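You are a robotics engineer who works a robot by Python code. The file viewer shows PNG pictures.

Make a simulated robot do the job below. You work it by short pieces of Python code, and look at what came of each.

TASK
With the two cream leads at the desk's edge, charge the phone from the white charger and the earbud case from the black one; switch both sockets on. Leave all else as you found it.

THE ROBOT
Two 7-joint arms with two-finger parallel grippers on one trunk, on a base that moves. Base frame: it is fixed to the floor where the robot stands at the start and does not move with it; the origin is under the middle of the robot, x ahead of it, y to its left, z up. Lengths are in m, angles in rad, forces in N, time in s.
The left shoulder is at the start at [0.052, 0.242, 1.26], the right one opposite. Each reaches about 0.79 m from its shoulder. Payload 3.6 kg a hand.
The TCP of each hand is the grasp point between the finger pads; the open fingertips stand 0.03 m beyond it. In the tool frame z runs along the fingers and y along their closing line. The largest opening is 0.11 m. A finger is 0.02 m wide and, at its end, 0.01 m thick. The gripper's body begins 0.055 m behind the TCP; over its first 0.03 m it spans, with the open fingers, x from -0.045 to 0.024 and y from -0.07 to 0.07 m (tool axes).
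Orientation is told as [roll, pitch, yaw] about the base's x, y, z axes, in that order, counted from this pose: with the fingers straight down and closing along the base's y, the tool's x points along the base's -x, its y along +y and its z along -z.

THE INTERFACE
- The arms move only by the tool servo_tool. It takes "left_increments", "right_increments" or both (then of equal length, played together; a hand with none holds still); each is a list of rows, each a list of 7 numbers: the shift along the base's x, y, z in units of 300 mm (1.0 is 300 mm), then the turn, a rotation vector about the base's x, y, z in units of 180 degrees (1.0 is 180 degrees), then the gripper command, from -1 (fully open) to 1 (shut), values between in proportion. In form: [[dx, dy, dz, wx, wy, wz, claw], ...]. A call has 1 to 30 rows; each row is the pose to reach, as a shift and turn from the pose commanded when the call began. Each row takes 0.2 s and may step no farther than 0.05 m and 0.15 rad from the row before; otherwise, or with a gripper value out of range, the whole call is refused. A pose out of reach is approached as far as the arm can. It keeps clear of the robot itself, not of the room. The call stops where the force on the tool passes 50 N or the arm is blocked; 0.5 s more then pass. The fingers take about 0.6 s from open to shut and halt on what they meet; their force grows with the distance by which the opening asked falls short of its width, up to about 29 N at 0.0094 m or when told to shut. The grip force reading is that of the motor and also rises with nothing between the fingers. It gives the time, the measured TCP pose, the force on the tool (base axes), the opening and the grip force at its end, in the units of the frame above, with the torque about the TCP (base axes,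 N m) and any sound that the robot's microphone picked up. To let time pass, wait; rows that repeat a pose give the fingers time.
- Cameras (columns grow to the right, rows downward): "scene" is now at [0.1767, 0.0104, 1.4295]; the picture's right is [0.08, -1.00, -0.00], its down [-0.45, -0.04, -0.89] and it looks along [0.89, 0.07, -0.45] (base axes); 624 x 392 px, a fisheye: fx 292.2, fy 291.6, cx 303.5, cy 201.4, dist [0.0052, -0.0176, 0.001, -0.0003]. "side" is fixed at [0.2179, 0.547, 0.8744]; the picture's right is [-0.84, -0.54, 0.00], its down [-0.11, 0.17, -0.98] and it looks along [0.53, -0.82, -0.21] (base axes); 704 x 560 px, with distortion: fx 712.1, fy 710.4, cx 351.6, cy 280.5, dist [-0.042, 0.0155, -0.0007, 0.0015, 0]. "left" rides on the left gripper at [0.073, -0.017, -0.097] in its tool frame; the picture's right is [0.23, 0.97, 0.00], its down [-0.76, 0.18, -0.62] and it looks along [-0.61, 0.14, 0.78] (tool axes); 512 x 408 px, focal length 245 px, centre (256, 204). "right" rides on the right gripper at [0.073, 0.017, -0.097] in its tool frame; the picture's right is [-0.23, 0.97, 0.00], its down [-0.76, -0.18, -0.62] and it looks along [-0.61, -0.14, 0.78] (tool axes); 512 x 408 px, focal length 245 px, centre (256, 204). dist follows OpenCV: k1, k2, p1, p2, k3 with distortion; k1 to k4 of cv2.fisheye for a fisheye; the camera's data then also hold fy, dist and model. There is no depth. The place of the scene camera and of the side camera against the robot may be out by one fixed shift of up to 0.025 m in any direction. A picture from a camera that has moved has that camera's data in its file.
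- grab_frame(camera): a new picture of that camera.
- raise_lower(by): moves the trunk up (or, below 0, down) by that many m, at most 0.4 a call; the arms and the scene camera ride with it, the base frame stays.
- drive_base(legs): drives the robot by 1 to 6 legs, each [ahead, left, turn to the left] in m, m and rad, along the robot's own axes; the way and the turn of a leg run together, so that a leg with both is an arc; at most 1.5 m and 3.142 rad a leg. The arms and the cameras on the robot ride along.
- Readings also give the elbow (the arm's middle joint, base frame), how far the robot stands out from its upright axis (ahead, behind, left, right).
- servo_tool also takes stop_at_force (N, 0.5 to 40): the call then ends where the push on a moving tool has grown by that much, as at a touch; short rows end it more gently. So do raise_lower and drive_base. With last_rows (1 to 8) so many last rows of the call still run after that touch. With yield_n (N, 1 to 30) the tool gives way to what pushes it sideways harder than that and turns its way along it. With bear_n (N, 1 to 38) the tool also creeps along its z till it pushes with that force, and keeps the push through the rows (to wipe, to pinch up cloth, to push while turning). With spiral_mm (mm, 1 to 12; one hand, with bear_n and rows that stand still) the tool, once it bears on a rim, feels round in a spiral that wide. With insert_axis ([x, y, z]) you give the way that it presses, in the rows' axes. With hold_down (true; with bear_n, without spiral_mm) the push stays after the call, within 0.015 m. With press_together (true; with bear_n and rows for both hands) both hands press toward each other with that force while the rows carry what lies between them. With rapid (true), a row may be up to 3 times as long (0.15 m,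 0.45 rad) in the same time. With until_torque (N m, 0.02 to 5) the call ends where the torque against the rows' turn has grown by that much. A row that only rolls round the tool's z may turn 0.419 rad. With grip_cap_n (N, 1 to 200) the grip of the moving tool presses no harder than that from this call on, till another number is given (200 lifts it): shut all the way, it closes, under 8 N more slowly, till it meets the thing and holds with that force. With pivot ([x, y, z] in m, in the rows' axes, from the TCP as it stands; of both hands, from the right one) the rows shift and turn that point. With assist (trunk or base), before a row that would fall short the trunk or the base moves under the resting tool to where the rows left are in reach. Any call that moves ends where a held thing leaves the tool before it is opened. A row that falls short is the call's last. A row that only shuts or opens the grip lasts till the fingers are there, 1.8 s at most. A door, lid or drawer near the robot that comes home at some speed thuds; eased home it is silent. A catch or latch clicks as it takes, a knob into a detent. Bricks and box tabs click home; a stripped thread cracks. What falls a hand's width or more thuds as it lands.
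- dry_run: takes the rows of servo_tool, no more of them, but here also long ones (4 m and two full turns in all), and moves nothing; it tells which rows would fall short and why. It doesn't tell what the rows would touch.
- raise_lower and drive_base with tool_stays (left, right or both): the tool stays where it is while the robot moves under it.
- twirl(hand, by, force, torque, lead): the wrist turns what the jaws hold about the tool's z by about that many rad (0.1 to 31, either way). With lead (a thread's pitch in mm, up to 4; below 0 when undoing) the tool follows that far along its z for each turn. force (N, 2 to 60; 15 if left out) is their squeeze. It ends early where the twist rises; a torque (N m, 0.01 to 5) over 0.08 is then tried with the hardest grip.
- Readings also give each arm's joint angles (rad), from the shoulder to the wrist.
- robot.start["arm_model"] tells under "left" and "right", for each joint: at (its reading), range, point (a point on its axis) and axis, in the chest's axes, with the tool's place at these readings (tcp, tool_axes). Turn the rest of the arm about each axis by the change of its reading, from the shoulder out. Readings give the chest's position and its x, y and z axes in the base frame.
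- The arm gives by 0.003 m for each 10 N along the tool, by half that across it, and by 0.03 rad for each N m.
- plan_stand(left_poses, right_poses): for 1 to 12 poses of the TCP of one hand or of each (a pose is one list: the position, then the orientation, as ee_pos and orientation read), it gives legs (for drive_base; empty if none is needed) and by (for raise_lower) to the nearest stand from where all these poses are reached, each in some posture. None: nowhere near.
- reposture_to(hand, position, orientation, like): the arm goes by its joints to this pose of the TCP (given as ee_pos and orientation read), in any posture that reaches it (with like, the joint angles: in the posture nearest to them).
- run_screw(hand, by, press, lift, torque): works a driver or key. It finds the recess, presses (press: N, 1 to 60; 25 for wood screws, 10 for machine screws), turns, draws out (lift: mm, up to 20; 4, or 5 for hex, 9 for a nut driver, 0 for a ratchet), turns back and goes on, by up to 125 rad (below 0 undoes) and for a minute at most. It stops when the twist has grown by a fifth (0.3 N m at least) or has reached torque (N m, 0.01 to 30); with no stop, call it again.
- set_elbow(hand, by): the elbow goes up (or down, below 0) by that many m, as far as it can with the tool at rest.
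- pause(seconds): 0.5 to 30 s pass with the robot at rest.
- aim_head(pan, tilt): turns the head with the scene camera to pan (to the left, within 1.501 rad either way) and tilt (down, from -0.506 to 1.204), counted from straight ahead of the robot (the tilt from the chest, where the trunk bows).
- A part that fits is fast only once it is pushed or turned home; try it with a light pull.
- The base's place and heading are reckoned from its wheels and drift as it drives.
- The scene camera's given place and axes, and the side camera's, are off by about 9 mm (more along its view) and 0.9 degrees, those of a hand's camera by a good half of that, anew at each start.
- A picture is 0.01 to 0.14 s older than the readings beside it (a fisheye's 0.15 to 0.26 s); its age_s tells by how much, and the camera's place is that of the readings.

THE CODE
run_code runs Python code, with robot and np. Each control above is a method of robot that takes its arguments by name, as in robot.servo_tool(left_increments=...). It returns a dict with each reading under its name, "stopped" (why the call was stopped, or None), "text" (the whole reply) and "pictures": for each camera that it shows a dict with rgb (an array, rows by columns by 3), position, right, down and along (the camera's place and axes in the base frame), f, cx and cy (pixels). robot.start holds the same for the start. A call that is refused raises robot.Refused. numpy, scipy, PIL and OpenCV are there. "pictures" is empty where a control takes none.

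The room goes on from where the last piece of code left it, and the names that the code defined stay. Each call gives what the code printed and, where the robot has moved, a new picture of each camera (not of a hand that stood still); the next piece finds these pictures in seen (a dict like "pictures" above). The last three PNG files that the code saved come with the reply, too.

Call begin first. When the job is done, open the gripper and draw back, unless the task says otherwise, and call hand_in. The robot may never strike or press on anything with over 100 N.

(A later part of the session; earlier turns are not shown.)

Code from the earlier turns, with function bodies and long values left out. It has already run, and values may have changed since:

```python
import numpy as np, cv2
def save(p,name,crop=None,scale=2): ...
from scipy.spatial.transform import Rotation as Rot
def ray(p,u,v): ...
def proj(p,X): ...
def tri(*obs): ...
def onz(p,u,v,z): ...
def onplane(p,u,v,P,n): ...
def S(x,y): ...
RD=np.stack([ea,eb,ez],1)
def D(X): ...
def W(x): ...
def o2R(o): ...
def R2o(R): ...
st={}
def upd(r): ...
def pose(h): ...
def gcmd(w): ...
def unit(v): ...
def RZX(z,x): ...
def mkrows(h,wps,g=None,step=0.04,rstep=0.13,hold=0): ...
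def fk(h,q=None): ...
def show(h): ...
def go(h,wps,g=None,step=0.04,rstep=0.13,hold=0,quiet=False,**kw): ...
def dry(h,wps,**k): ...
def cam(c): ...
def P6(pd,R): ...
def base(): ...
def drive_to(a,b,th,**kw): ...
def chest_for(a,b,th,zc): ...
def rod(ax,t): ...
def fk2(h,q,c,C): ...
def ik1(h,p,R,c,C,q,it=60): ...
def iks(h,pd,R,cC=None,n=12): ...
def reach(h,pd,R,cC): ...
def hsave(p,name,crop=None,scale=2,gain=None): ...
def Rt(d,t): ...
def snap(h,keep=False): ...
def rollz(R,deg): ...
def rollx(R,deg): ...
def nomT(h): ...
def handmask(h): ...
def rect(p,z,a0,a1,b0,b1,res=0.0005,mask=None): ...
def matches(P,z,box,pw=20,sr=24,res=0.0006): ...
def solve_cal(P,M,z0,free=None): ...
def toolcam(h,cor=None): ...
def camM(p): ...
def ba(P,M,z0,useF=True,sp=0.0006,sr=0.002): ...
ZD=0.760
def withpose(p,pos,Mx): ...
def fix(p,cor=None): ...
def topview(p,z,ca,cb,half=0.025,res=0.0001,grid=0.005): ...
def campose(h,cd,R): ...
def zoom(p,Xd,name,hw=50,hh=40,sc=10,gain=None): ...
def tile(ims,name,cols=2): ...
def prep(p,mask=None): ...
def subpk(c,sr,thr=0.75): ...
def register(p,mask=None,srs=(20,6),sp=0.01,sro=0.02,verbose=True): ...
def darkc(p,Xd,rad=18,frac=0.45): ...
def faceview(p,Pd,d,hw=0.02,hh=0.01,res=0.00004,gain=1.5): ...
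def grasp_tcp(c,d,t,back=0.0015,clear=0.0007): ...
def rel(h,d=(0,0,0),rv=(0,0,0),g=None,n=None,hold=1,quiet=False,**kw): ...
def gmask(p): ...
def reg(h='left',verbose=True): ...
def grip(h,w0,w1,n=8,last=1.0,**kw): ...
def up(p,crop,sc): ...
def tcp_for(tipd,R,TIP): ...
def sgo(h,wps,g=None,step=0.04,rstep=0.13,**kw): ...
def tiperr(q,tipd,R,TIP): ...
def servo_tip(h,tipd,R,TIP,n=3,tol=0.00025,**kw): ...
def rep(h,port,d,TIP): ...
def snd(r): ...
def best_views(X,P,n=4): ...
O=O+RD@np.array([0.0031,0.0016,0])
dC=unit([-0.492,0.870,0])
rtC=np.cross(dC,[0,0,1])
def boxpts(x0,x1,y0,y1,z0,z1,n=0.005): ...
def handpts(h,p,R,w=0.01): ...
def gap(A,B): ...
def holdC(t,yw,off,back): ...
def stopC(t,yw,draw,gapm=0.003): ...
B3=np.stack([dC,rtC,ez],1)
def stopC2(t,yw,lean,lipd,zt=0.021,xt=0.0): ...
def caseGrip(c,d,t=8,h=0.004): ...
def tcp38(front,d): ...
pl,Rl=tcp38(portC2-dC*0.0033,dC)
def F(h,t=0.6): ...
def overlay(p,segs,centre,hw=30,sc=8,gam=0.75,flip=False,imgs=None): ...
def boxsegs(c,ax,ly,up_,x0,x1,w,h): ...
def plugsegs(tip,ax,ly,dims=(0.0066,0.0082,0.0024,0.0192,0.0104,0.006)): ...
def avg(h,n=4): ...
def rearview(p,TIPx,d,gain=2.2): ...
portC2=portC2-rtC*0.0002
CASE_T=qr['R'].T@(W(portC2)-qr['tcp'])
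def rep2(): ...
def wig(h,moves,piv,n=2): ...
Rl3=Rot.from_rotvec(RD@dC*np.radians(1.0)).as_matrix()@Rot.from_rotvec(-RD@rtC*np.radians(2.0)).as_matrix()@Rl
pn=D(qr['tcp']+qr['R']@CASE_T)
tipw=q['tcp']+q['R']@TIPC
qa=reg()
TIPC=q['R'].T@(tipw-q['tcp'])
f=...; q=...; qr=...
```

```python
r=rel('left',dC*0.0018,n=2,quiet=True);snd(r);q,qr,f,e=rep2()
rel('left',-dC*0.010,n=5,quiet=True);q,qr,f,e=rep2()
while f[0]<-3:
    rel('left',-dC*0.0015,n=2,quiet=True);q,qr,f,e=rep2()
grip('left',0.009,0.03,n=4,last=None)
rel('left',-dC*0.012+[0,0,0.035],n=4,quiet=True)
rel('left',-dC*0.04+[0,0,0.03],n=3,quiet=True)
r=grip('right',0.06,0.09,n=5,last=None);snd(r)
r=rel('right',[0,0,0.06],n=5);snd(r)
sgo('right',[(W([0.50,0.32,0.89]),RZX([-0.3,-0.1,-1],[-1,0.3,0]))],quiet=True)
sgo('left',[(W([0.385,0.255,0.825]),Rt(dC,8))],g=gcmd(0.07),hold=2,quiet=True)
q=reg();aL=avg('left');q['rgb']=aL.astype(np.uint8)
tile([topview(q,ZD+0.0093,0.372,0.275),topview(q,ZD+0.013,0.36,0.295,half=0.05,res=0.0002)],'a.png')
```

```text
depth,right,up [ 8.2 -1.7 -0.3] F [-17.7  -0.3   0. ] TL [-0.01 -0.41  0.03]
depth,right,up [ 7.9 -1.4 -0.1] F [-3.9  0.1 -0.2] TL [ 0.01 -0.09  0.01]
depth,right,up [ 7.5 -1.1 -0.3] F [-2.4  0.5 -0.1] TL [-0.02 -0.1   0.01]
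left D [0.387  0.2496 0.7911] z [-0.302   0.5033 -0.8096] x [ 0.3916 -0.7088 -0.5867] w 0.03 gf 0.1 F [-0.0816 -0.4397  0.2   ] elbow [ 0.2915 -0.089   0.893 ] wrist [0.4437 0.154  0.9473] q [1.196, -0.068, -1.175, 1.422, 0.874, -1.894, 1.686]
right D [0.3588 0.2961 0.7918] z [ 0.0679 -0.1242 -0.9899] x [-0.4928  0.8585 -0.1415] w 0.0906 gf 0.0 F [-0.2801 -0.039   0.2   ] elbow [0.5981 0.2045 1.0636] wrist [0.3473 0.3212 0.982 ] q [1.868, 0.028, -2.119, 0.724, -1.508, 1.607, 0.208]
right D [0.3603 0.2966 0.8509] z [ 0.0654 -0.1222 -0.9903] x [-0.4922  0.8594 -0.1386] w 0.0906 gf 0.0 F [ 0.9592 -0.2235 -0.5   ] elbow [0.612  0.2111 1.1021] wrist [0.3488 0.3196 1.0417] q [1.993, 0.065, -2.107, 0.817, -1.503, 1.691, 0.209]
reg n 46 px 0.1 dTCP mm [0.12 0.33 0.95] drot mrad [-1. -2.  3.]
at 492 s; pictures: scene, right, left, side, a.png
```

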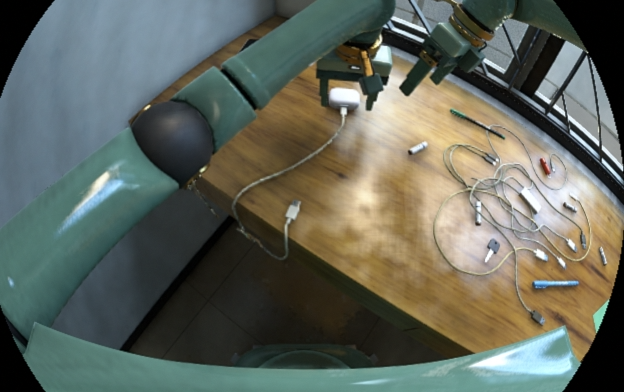

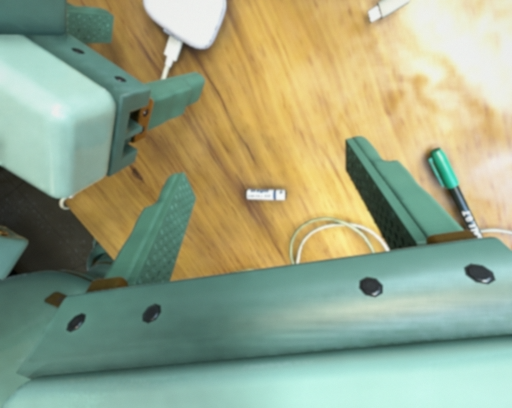

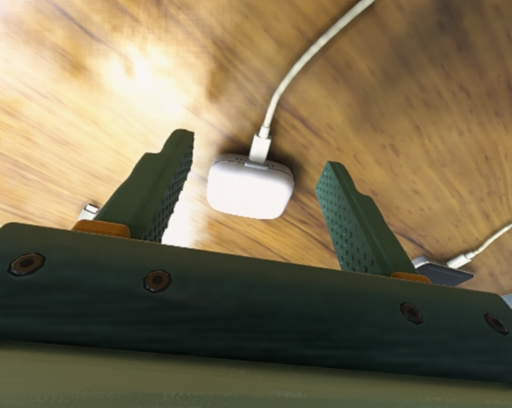

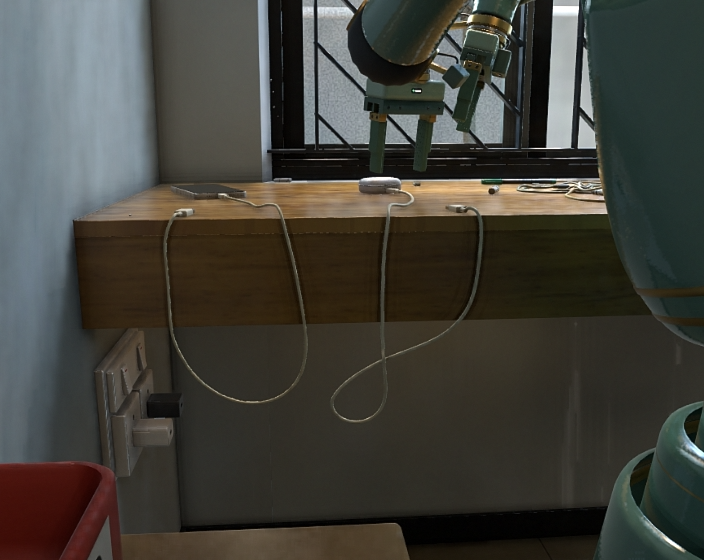

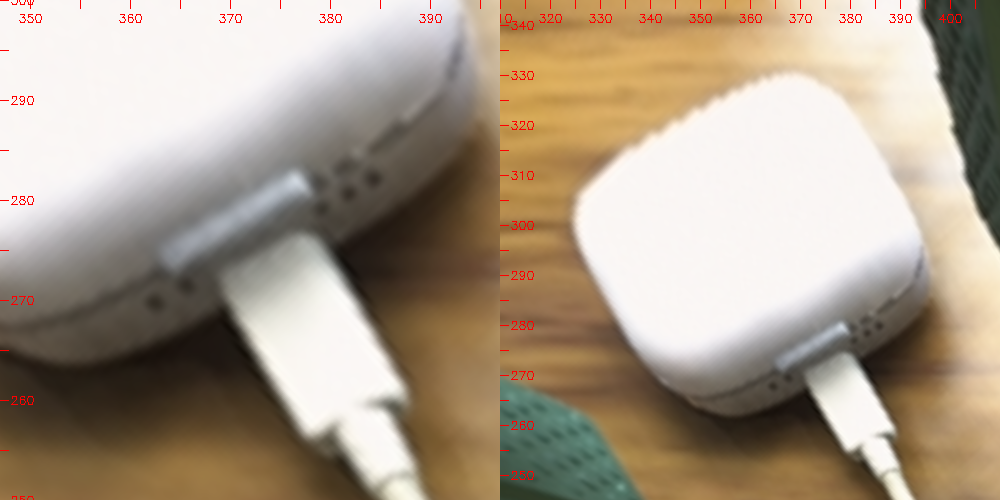

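```python
sgo('left',[(W([0.385,0.22,0.90]),None),(W([0.33,0.12,0.92]),Rt([-0.4,0.9],40))],g=-1,quiet=True)
sgo('right',[(W([0.52,0.30,0.95]),RZX([-0.4,0.0,-1],[-0.6,-1,0])),(W([0.47,0.22,0.98]),Rt([-0.6,0.8],45))])
r=drive_to(0.67,-0.50,-0.30,stop_at_force=10);show('left');show('right')
```

```text
right D [0.4713 0.2195 0.9818] z [-0.4226  0.5665 -0.7074] x [ 0.4206 -0.5688 -0.7068] w 0.0906 gf 0.0 F [-0.6383  0.4823  0.2   ] elbow [0.7868 0.2102 1.2546] wrist [0.5526 0.1116 1.1174] q [2.621, 0.539, -2.206, 2.332, -2.419, 1.314, -1.62]
base D [ 0.6702 -0.5044] head [-0.5783  0.8158] th -0.307 out [0.555, 0.325, 0.392, 0.456] chest [ 0.6119 -0.4256  1.0749]
left D [ 0.3303 -0.1086  0.9213] z [-0.2563  0.586  -0.7687] x [ 0.3146 -0.7014 -0.6396] w 0.1099 gf 0.0 F [0.3617 0.4787 0.1   ] elbow [ 0.1836 -0.3796  0.9276] wrist [ 0.3819 -0.2201  1.0673] q [1.306, 0.34, -1.049, 2.175, 1.48, -2.402, 2.03]
right D [ 0.4748 -0.0096  0.983 ] z [-0.4216  0.5673 -0.7074] x [ 0.4211 -0.5684 -0.7068] w 0.0906 gf 0.0 F [-0.0408 -0.2199 -0.3   ] elbow [ 0.7878 -0.0167  1.2553] wrist [ 0.5557 -0.1168  1.1177] q [2.621, 0.541, -2.208, 2.332, -2.419, 1.312, -1.621]
at 504 s; pictures: scene, right, left, side
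```

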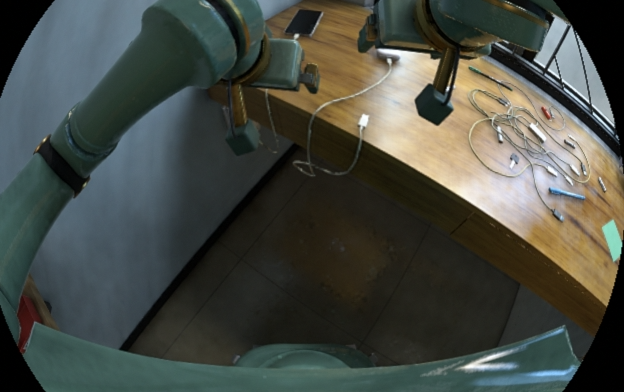

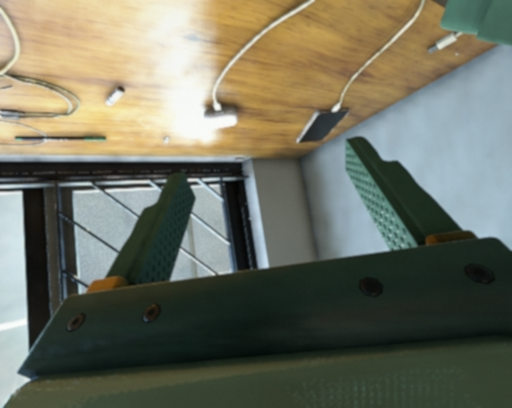

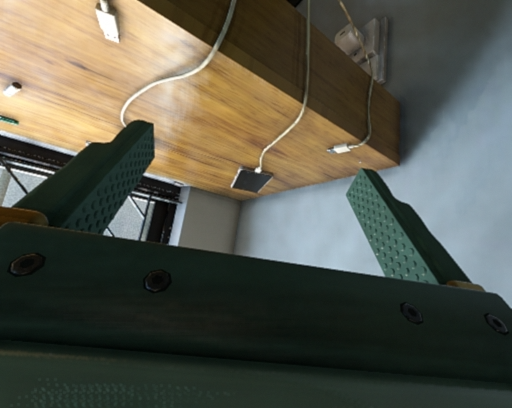

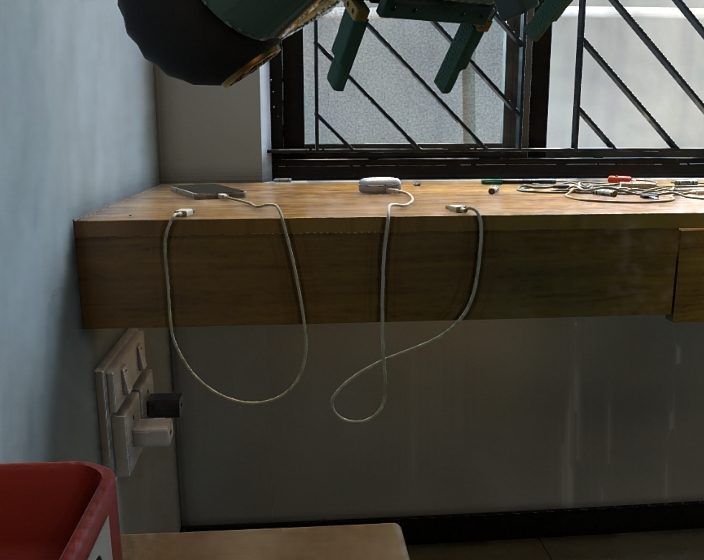

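```python
r=drive_to(0.67,-0.504,-0.72,stop_at_force=10);show('left');show('right')
Rpark=Rt([-0.2,1],25)
for q_,e,w,m,k in iks('right',[0.88,-0.19,0.72],Rpark,n=6): print('  ',q_.round(2),e,round(m,2))
dry('right',[(W([0.86,-0.10,0.95]),Rt([-0.2,1],35)),(W([0.90,-0.17,0.85]),Rpark),(W([0.88,-0.19,0.72]),Rpark)])
Rlook=Rt([-0.6,0.8],70)
dry('left',[(W([0.36,-0.12,0.88]),Rt([-0.4,0.9],50)),(W([0.25,-0.13,0.75]),Rlook)])
```

```text
base D [ 0.6658 -0.5021] head [-0.2091  0.9779] th -0.713 out [0.555, 0.308, 0.392, 0.456] chest [ 0.6473 -0.4101  1.0752]
left D [ 0.5159 -0.008   0.9208] z [-0.0038  0.6396 -0.7687] x [ 0.0105 -0.7686 -0.6396] w 0.1099 gf 0.0 F [ 0.7588 -0.3227  0.9   ] elbow [ 0.2713 -0.2001  0.9287] wrist [ 0.5177 -0.1302  1.0675] q [1.306, 0.34, -1.049, 2.175, 1.48, -2.402, 2.03]
right D [0.6884 0.0274 0.9829] z [-0.1645  0.6896 -0.7053] x [ 0.1626 -0.6863 -0.7089] w 0.0906 gf 0.1 F [-0.4592  0.2217 -0.1   ] elbow [ 0.9721 -0.107   1.2539] wrist [ 0.7183 -0.1043  1.1179] q [2.621, 0.541, -2.208, 2.332, -2.419, 1.312, -1.621]
right hand would fall short: row 2, 3, 4, 5, 6, 7, 8, 9, 10, 11, 12, 13, 14 (row 2: joint 4 at its end (1 is at the shoulder); short by 0.012 m and 0.0 rad; the last pose is in reach with the trunk moved by 0.05 m; with assist the robot looks for a place from which the rows are in reach)
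left hand would fall short: row 4, 5, 6, 7, 8, 9, 10 (row 4: joint 4 at its end (1 is at the shoulder); short by 0.036 m and 0.07 rad; another posture of the arm reaches the last pose; with assist the robot looks for a place from which the rows are in reach)
at 508 s; pictures: scene, right, left, side
```

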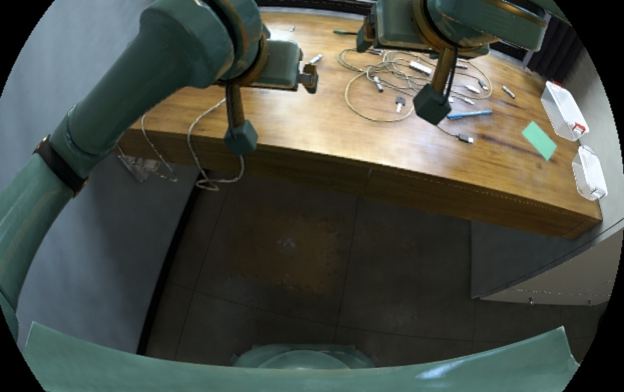

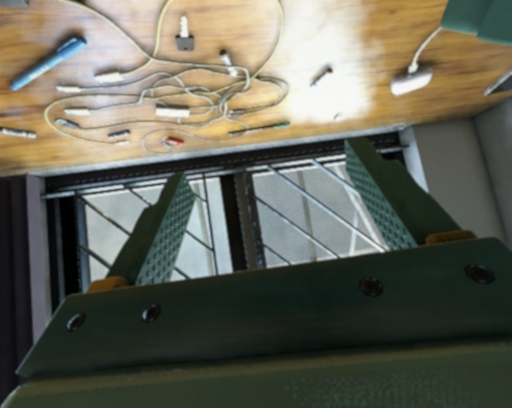

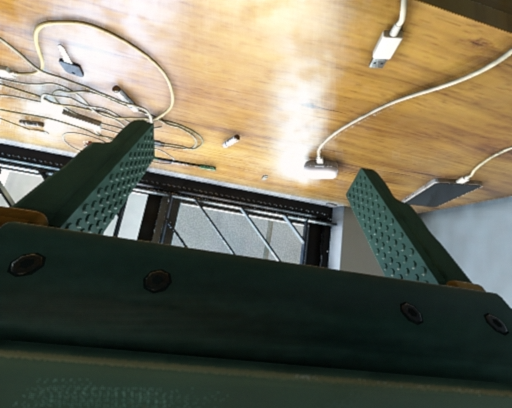

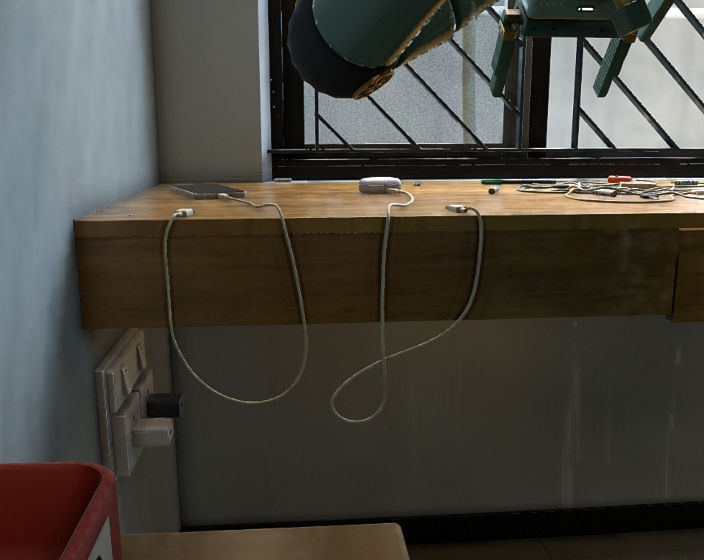

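```python
sgo('right',[(W([0.80,0.18,0.98]),Rt([-0.2,1],60))],g=1.0)
r=upd(robot.raise_lower(by=0.13,tool_stays='both'));print(r['stopped']);base();show('left');show('right')
d=dry('left',[(W([0.40,-0.08,0.87]),Rt([-0.3,0.9],45)),(W([0.30,-0.13,0.78]),Rt([-0.5,0.8],55)),(W([0.25,-0.13,0.70]),Rlook)])
```

```text
right D [0.8    0.1787 0.9807] z [-0.1704  0.8454 -0.5062] x [ 0.0994 -0.4964 -0.8624] w 0.0 gf 22.7 F [-0.4361  1.0816  0.8   ] elbow [ 1.0775 -0.1145  1.1596] wrist [0.833  0.0175 1.0769] q [2.363, 0.951, -2.213, 2.044, -2.808, 1.07, -1.868]
None
base D [ 0.6657 -0.502 ] head [-0.2091  0.9779] th -0.713 out [0.672, 0.308, 0.392, 0.554] chest [ 0.6493 -0.4175  1.094 ]
left D [ 0.5156 -0.0079  0.9203] z [-0.0038  0.6396 -0.7687] x [ 0.0105 -0.7686 -0.6396] w 0.1099 gf 0.1 F [-0.3209 -0.2588  0.2   ] elbow [ 0.2737 -0.2133  0.9373] wrist [ 0.5179 -0.1298  1.0679] q [1.236, 0.347, -1.056, 2.145, 1.367, -2.314, 1.937]
right D [0.8    0.1789 0.9808] z [-0.1695  0.8471 -0.5036] x [ 0.0994 -0.4937 -0.8639] w 0.0 gf 22.9 F [-0.5018 -0.4982  0.3   ] elbow [ 1.0746 -0.116   1.1715] wrist [0.8326 0.0179 1.0778] q [2.309, 0.929, -2.229, 2.016, -2.85, 1.044, -1.817]
every row is in reach
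at 510 s; pictures: scene, right, side
```

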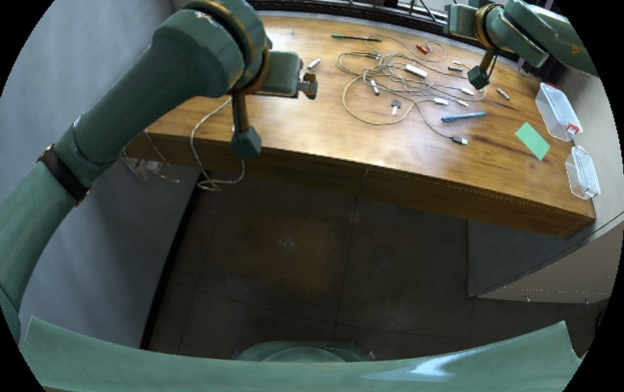

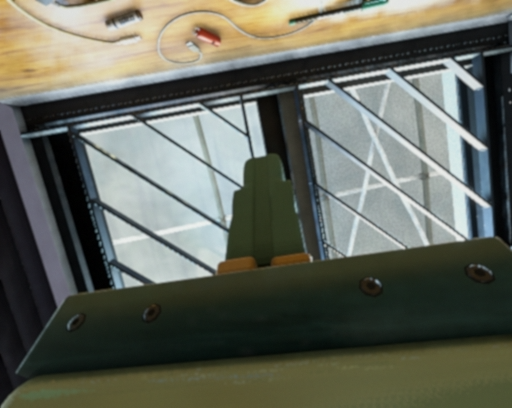

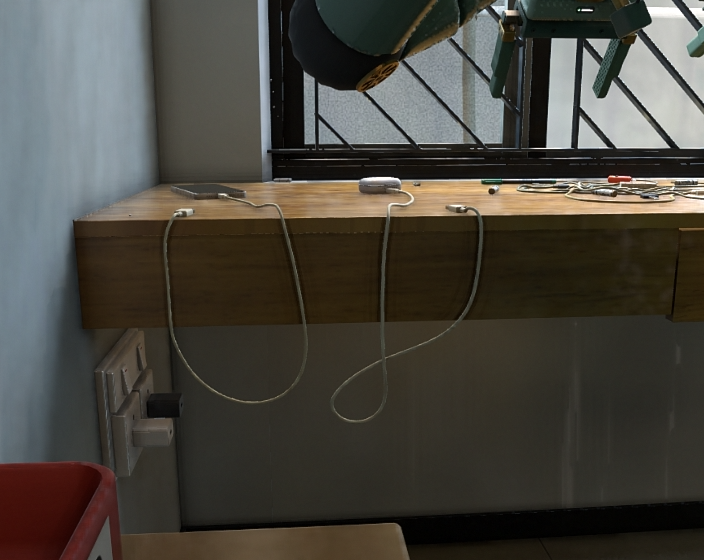

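```python
go('left',[(W([0.40,-0.08,0.87]),Rt([-0.3,0.9],45)),(W([0.30,-0.13,0.78]),Rt([-0.5,0.8],55)),(W([0.25,-0.13,0.70]),Rlook)])
Rpk=Rt([-0.2,1],75)
for zc in (1.094,0.89):
    print(zc)
    for q_,e,w,m,k in iks('right',[0.85,0.15,0.99],Rpk,chest_for(0.666,-0.502,-0.713,zc),n=10): print('  ',q_.round(2),e,round(m,2))
```

```text
left D [ 0.2486 -0.1303  0.699 ] z [-0.5638  0.7528 -0.3399] x [ 0.2032 -0.2725 -0.9405] w 0.1099 gf 0.1 F [ 0.8599 -0.0231 -0.1   ] elbow [ 0.1535 -0.4269  0.9075] wrist [ 0.3543 -0.2736  0.766 ] q [0.611, 0.976, -1.388, 1.998, -0.106, -1.778, 2.543]
1.094
   [-0.66  2.08  0.57  2.2   0.3  -1.09  2.29] [ 1.11   -0.154   1.1742] 0.31
   [ 0.57  0.6  -0.09  2.2   0.64 -1.36  0.84] [ 1.0264 -0.2033  0.8544] 0.31
   [-0.98  1.94  0.97  2.2   0.37 -1.1   2.03] [ 1.1297 -0.1627  1.1214] 0.17
   [ 0.78 -0.37  0.53  2.2   0.61 -1.64 -0.16] [ 0.7467 -0.199   0.8501] 0.03
0.89
   [ 2.94  1.28 -2.02  2.28 -2.58  1.29 -2.31] [ 1.1373 -0.1546  0.968 ] 0.03
   [-0.72  1.83  1.7   2.28  1.32 -1.44  1.51] [ 1.1345 -0.133   0.9326] 0.23
   [ 2.94  1.28 -2.02  2.28  1.28 -1.29  1.55] [ 1.1373 -0.1546  0.968 ] 0.03
   [-1.12  1.88  2.15  2.28 -2.72  1.57 -2.6 ] [ 1.1271 -0.1148  0.9033] 0.03
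   [ 0.37  2.09  0.42  2.28 -2.5   0.97 -1.95] [ 1.1193 -0.201   1.0471] 0.23
at 513 s; pictures: scene, left, side
```

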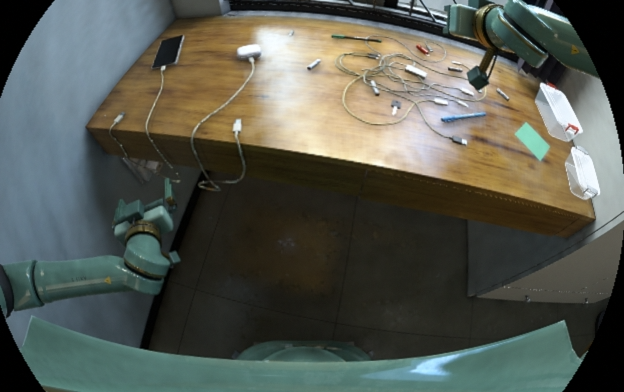

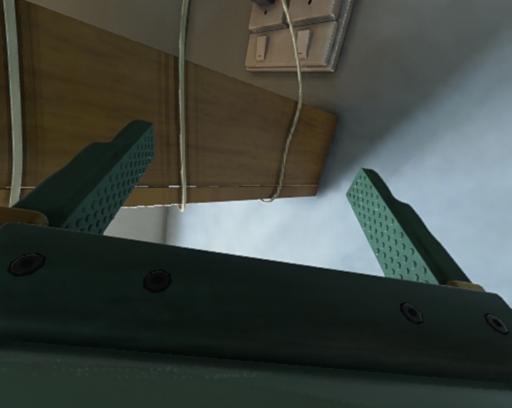

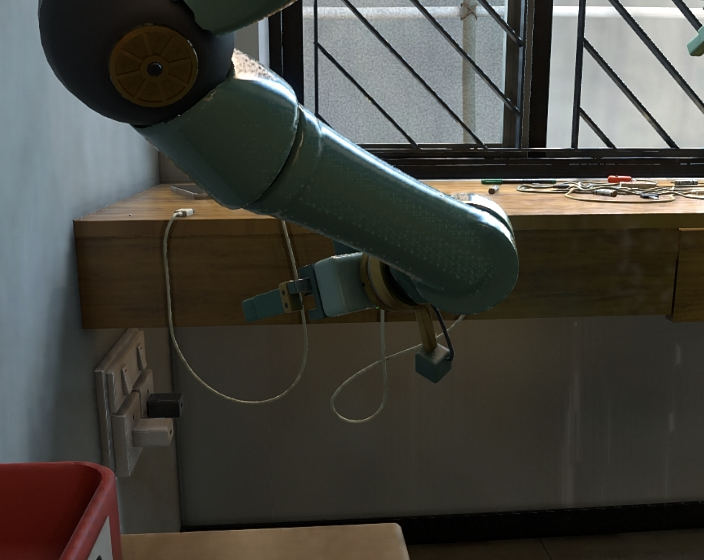

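```python
import inspect
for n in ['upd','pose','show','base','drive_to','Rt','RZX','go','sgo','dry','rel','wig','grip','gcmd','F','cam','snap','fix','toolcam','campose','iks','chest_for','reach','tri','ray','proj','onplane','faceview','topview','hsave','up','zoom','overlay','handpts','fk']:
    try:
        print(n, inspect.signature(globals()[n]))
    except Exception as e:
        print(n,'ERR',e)
print(O,RD)
show('left');show('right');print(base())
print(st.keys())
```

```text
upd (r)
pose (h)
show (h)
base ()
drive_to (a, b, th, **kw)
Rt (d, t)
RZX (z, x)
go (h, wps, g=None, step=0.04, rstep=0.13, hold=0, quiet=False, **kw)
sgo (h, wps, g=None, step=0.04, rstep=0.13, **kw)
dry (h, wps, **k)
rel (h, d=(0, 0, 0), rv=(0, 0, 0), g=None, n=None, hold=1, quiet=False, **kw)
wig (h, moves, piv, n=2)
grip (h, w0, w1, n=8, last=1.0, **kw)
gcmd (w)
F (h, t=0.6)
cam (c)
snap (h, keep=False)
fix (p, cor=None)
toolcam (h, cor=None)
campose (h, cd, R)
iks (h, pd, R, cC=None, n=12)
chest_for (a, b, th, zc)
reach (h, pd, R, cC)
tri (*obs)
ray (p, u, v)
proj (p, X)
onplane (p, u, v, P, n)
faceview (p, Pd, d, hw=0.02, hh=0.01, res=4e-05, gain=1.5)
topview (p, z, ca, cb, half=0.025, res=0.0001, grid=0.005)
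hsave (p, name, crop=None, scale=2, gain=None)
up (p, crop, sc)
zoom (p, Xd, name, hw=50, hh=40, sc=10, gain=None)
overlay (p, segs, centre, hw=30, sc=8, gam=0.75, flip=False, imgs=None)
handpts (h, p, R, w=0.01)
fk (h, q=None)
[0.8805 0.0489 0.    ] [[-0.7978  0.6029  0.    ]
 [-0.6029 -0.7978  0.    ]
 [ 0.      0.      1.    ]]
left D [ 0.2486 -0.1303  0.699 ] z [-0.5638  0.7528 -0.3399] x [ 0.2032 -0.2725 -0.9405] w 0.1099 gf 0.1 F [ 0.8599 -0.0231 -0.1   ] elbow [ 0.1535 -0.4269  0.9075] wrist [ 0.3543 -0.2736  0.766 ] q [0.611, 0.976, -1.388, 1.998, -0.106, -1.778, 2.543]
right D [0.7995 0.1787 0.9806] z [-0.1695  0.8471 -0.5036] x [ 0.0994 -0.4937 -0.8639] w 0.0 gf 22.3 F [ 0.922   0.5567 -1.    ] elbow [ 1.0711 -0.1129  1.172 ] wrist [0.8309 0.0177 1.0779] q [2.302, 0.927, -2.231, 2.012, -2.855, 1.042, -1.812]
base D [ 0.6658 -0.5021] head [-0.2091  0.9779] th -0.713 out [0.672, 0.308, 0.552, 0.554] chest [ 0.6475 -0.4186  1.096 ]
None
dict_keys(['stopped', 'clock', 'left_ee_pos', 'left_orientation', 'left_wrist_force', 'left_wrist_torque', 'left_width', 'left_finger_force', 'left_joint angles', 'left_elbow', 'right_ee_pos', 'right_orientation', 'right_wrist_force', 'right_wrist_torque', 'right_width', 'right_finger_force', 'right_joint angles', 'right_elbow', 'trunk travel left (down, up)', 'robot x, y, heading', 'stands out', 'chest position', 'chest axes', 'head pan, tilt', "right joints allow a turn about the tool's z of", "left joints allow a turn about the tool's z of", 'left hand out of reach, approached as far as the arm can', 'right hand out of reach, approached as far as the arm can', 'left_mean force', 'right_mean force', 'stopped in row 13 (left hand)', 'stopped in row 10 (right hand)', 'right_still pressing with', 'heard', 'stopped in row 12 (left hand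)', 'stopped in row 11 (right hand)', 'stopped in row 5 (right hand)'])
at 513 s; pictures: none, as the robot has not moved
```

```python
ps=cam('scene'); pd_=cam('side'); pl=cam('left')
save(ps['rgb'],'s.png') if False else None
from PIL import Image
Image.fromarray(ps['rgb']).resize((1248,784),Image.LANCZOS).save('s.png')
Image.fromarray(pd_['rgb']).resize((1408,1120),Image.LANCZOS).save('d.png')
hsave(pl,'l.png')
print(st['trunk travel left (down, up)'], st['chest axes'])
```

```text
[-0.208, 0.555] [[0.7343, -0.6344, -0.2418], [0.6538, 0.7567, 0.0], [0.1829, -0.1581, 0.9703]]
at 513 s; pictures: s.png, d.png, l.png
```

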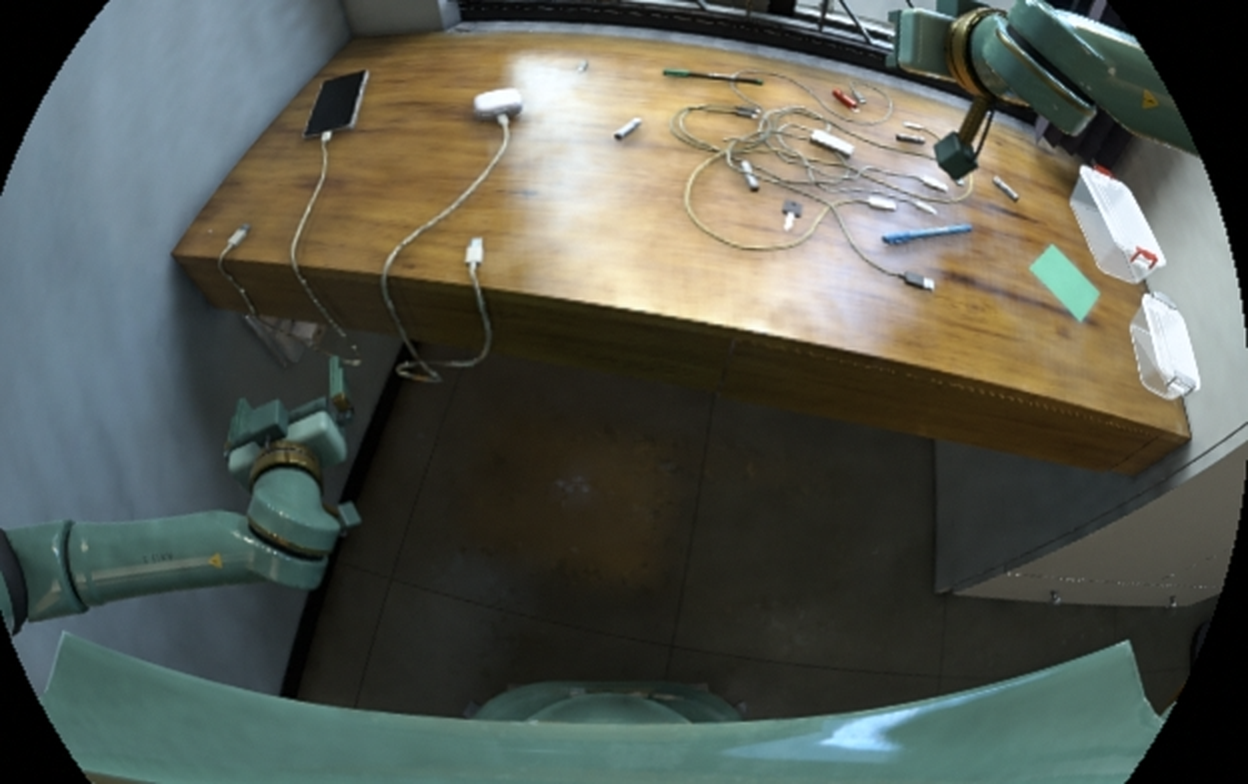

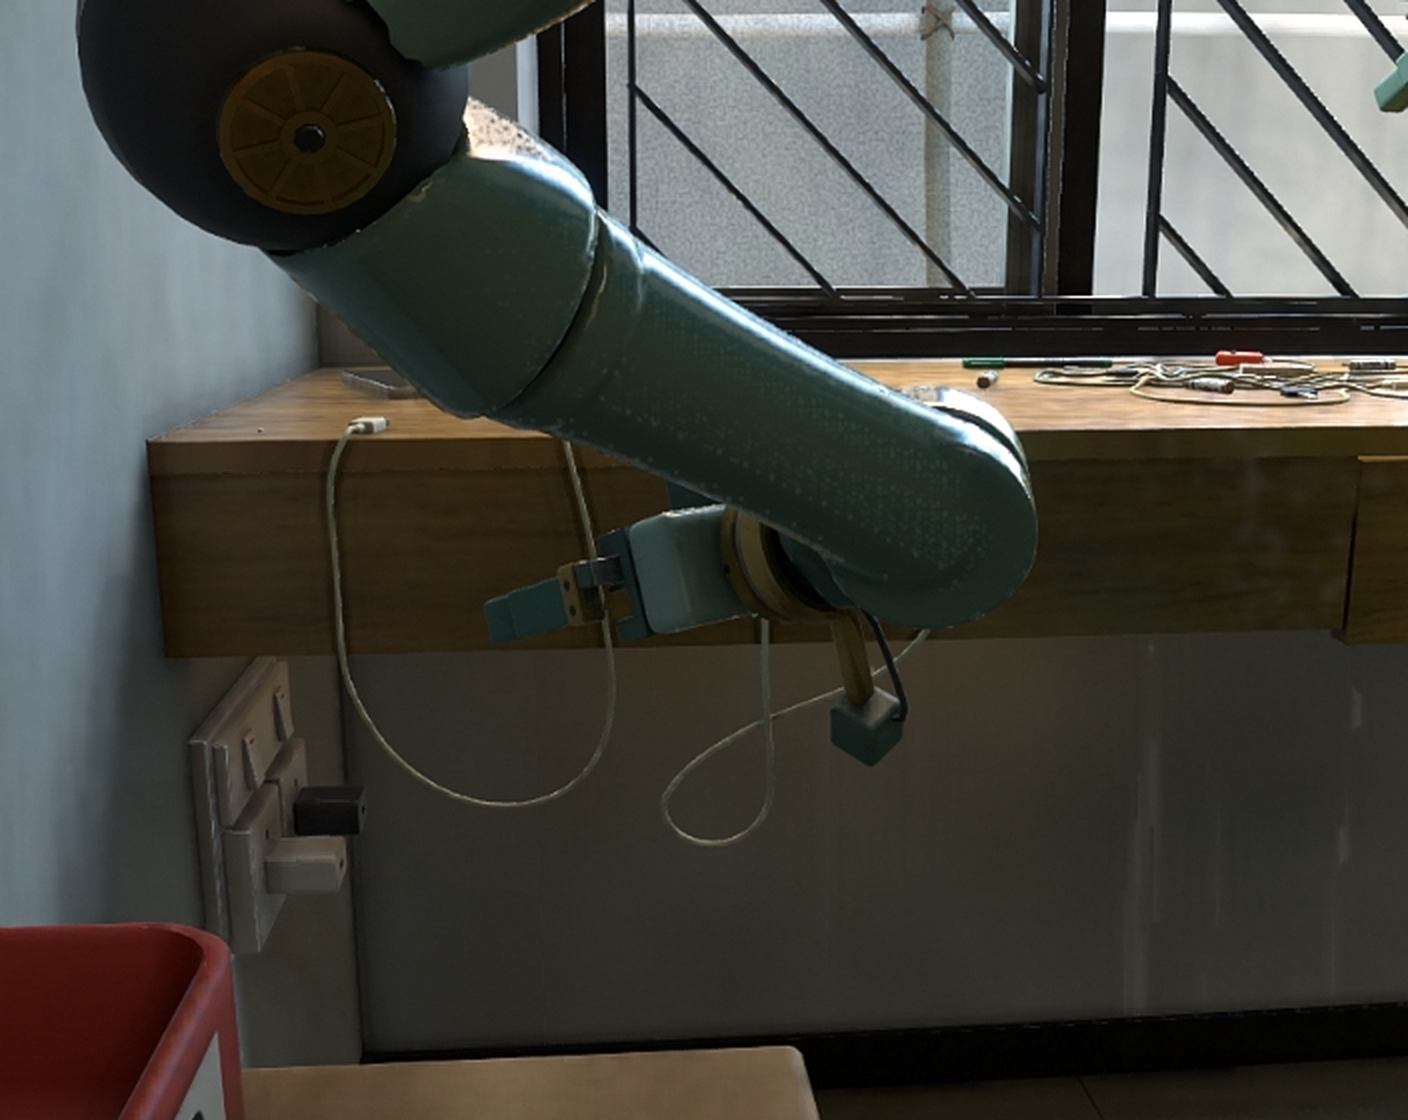

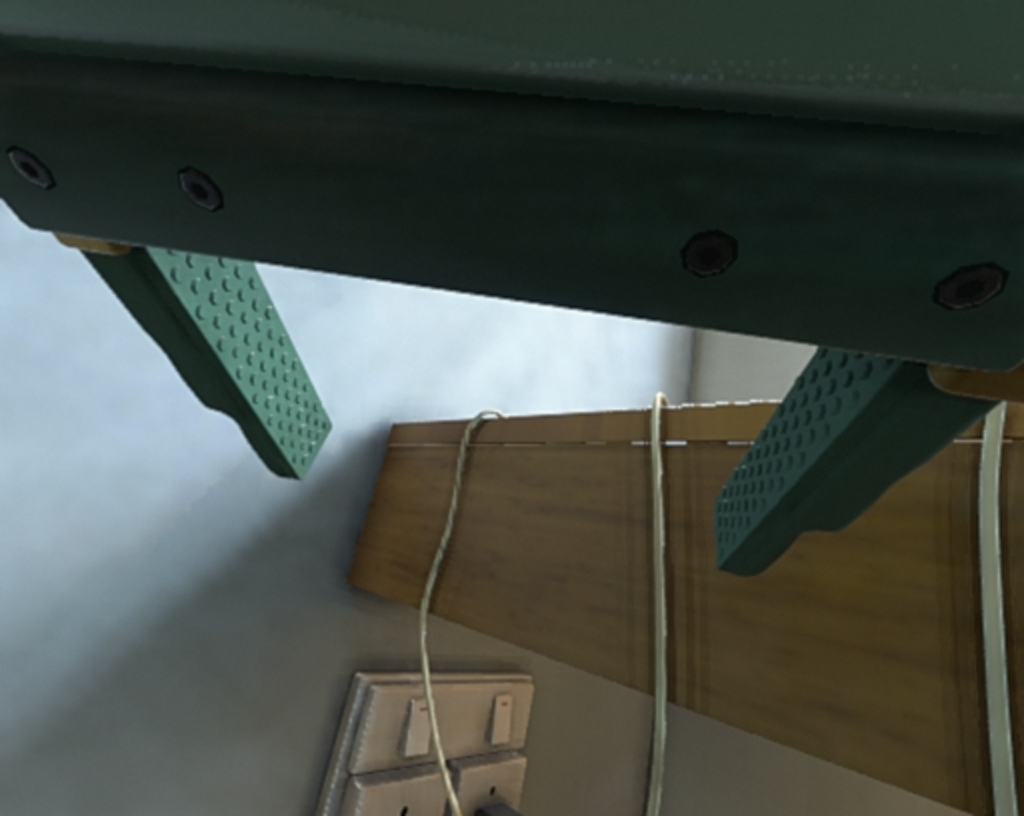

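```python
r=robot.aim_head(pan=-1.3,tilt=0.8); upd(r)
p=cam('scene'); Image.fromarray(p['rgb']).resize((1248,784),Image.LANCZOS).save('s.png')
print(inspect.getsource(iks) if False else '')
print(robot.start['arm_model']['right'])
```

```text
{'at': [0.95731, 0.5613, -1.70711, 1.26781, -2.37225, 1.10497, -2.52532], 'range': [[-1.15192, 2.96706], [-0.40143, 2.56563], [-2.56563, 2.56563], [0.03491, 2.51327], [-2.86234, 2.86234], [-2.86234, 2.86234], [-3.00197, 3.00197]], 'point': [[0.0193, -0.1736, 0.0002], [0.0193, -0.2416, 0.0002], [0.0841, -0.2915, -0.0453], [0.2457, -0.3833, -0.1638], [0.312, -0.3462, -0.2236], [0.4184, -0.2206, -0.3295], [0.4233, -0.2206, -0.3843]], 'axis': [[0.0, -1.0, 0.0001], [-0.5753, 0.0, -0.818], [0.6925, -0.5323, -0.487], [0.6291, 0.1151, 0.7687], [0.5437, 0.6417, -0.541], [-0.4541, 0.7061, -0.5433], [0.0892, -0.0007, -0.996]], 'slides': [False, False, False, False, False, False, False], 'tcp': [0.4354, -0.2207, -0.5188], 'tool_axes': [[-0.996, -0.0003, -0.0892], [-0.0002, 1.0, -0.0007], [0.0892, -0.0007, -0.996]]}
at 515 s; pictures: scene, side, s.png
```

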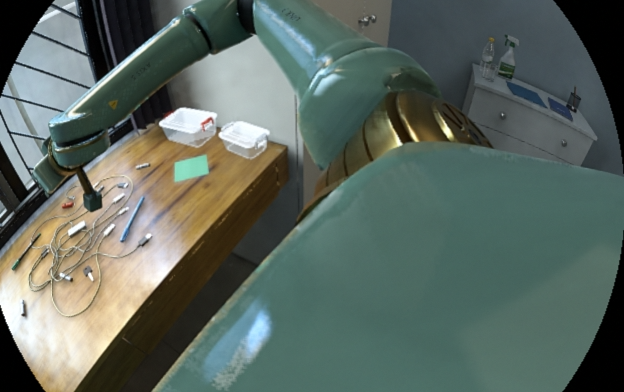

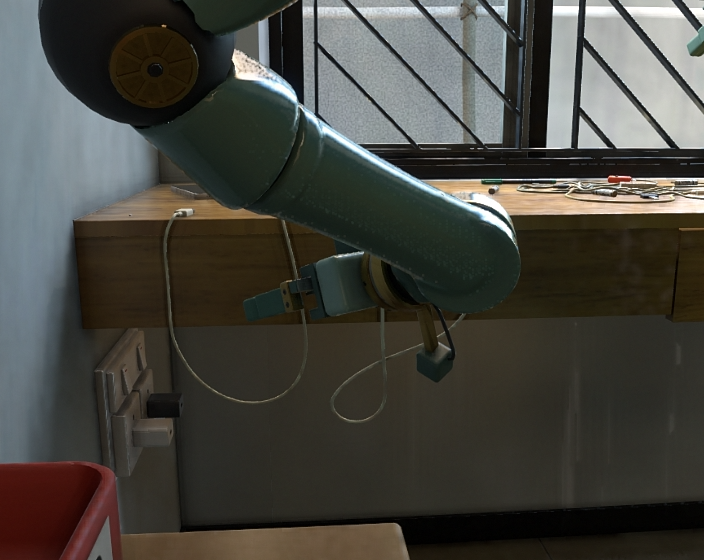

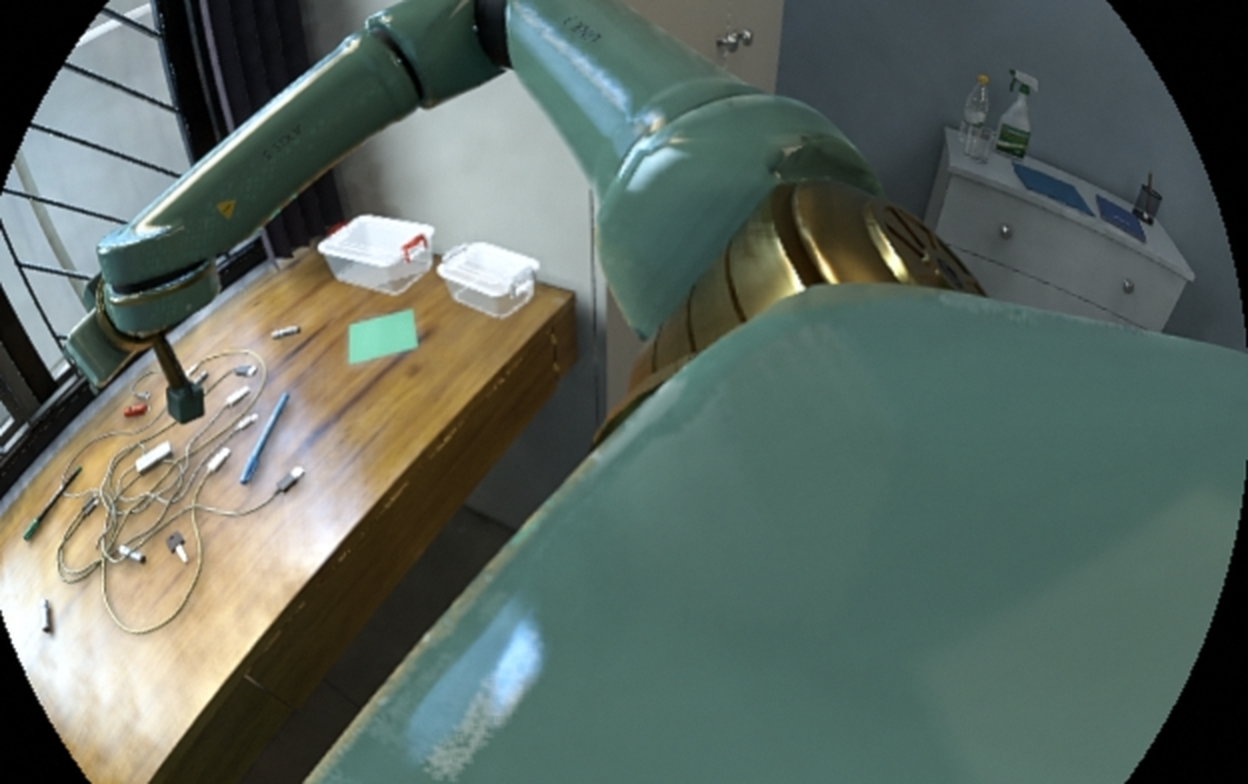

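```python
r=robot.aim_head(pan=0.0,tilt=1.1); upd(r)
Rpk=Rt([-0.2,1],70)
for P in [(0.85,0.15,1.22),(0.9,0.15,1.25),(0.95,0.12,1.25)]:
    print(P)
    print(iks('right',np.array(P),Rpk))
    print(dry('right',[(W(P),Rpk)]))
```

```text
(0.85, 0.15, 1.22)
[(array([ 2.8607,  1.0593, -2.1898,  1.9841, -2.3393,  1.0954, -2.3171]), array([ 1.1133, -0.1958,  1.2332]), array([ 0.8851, -0.0254,  1.2847]), np.float64(0.10633565558885394), 0), (array([-0.7   ,  2.01  ,  1.4757,  1.9836,  1.4092, -1.3299,  1.371 ]), array([ 1.1165, -0.1655,  1.1826]), array([ 0.885 , -0.0252,  1.2849]), np.float64(0.4519287073696031), 1), (array([ 0.154 ,  2.5356,  0.2164,  1.983 , -2.1515,  0.4786, -1.735 ]), array([ 1.0376, -0.2629,  1.3481]), array([ 0.8853, -0.0251,  1.2849]), np.float64(0.029999999999999805), 2), (array([ 0.0763,  2.3522,  0.4092,  1.9836, -2.1735,  0.6995, -1.9744]), array([ 1.0749, -0.2419,  1.312 ]), array([ 0.885 , -0.0252,  1.2848]), np.float64(0.2134301697368377), 4), (array([ 1.3986,  0.393 , -0.0442,  1.9839,  1.2933, -2.3851,  1.1011]), array([ 0.9378, -0.055 ,  1.0016]), array([ 0.885 , -0.0252,  1.2846]), np.float64(0.4772181639622559), 5), (array([ 1.3999,  0.3827, -0.0371,  1.9835,  1.293 , -2.3977,  1.1002]), array([ 0.9348, -0.0545,  1.0015]), array([ 0.885 , -0.0253,  1.2851]), np.float64(0.4646285362952929), 6), (array([-0.3517,  2.0606,  1.0437,  1.9832,  1.3999, -1.1418,  1.4055]), array([ 1.115 , -0.1897,  1.2233]), array([ 0.8851, -0.0251,  1.285 ]), np.float64(0.5049914606554426), 7), (array([-1.1219,  2.0413,  1.9945,  1.9831, -2.6341,  1.5425, -2.7135]), array([ 1.1066, -0.1381,  1.1369]), array([ 0.8851, -0.0253,  1.2852]), np.float64(0.030000000000000027), 10)]
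every row is in reach
{'stopped': None, 'text': 'every row is in reach', 'every row is in reach': '', 'pictures': {}}
(0.9, 0.15, 1.25)
[(array([ 2.9371,  1.1499, -2.1831,  1.8955, -2.188 ,  1.0989, -2.5656]), array([ 1.1321, -0.214 ,  1.2188]), array([ 0.935 , -0.025 ,  1.3147]), np.float64(0.029999999999999805), 0), (array([ 1.6248,  0.9622, -0.4741,  1.8965,  1.501 , -1.87  ,  1.1359]), array([ 1.0828, -0.111 ,  1.0814]), array([ 0.9349, -0.0252,  1.315 ]), np.float64(0.616817087887598), 1), (array([ 1.7179, -0.2302,  0.6289,  1.8972,  0.6368, -2.5272,  0.2817]), array([ 0.7619, -0.0593,  1.0854]), array([ 0.935 , -0.0253,  1.3149]), np.float64(0.1711985114560842), 2), (array([ 2.5976,  1.2054, -1.7563,  1.8962,  1.5388, -1.2721,  1.1662]), array([ 1.1335, -0.1912,  1.1853]), array([ 0.935 , -0.0252,  1.3149]), np.float64(0.3695085178150803), 3), (array([ 1.8153, -0.342 ,  0.7719,  1.8981,  0.385 , -2.3923,  0.0317]), array([ 0.7333, -0.0734,  1.1128]), array([ 0.9348, -0.0255,  1.3148]), np.float64(0.059380229614015734), 5), (array([-0.3322,  1.9611,  1.1232,  1.8975, -2.2395,  1.1713, -2.6119]), array([ 1.1336, -0.2047,  1.2047]), array([ 0.9349, -0.0253,  1.3147]), np.float64(0.39006070873974874), 6), (array([ 1.858 ,  1.1177, -0.8312,  1.8959, -2.6051,  1.6372, -2.972 ]), array([ 1.1125, -0.1413,  1.118 ]), array([ 0.9351, -0.0251,  1.3149]), np.float64(0.029999999999999805), 9), (array([ 1.8495, -0.3714,  0.8194,  1.8964,  0.3109, -2.3473, -0.0425]), array([ 0.7262, -0.0781,  1.122 ]), array([ 0.9353, -0.0252,  1.315 ]), np.float64(0.02999999999999997), 10), (array([ 2.1356,  1.189 , -1.1913,  1.8965,  1.5277, -1.4769,  1.1581]), array([ 1.1257, -0.1632,  1.1465]), array([ 0.935 , -0.0252,  1.3148]), np.float64(0.6167821145783581), 11)]
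every row is in reach
{'stopped': None, 'text': 'every row is in reach', 'every row is in reach': '', 'pictures': {}}
(0.95, 0.12, 1.25)
[(array([ 2.9371,  1.3453, -2.0556,  1.9545, -2.1891,  1.2406, -2.7885]), array([ 1.1604, -0.2349,  1.1712]), array([ 0.985 , -0.055 ,  1.3147]), np.float64(0.029999999999999805), 0), (array([ 0.2845,  1.9466,  0.4627,  1.9557,  1.6531, -0.9817,  1.0191]), array([ 1.1545, -0.2693,  1.2192]), array([ 0.985 , -0.0552,  1.3149]), np.float64(0.5576131512334697), 2), (array([ 1.4598,  1.0042, -0.1854,  1.9551, -2.8323,  1.9929,  2.9085]), array([ 1.0986, -0.1276,  1.0588]), array([ 0.9851, -0.0552,  1.3149]), np.float64(0.029999999999999805), 4), (array([ 2.214 ,  1.3575, -1.2312,  1.9552,  1.631 , -1.4366,  1.0525]), array([ 1.1552, -0.207 ,  1.1367]), array([ 0.985 , -0.0552,  1.3149]), np.float64(0.5581082081312267), 6), (array([ 0.4467,  2.2226,  0.1023,  1.9564,  1.695 , -0.6202,  0.9702]), array([ 1.1227, -0.308 ,  1.2852]), array([ 0.9848, -0.0553,  1.3147]), np.float64(0.34298242437306925), 7), (array([ 1.8036, -0.1738,  0.7423,  1.9555,  1.4611,  2.8323,  0.987 ]), array([ 0.781 , -0.0528,  1.1097]), array([ 0.985 , -0.0552,  1.3149]), np.float64(0.029999999999999805), 8), (array([-0.1687,  1.7997,  1.0453,  1.9564,  1.6381, -1.2299,  1.04  ]), array([ 1.1605, -0.2366,  1.1731]), array([ 0.9849, -0.0553,  1.3148]), np.float64(0.5568243151161034), 10), (array([ 0.4486,  2.4773, -0.0919,  1.9561,  1.8259, -0.3031,  0.8356]), array([ 1.0743, -0.3296,  1.3365]), array([ 0.9849, -0.0552,  1.3147]), np.float64(0.08829225391694484), 11)]
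every row is in reach
{'stopped': None, 'text': 'every row is in reach', 'every row is in reach': '', 'pictures': {}}
at 517 s; pictures: scene, side
```

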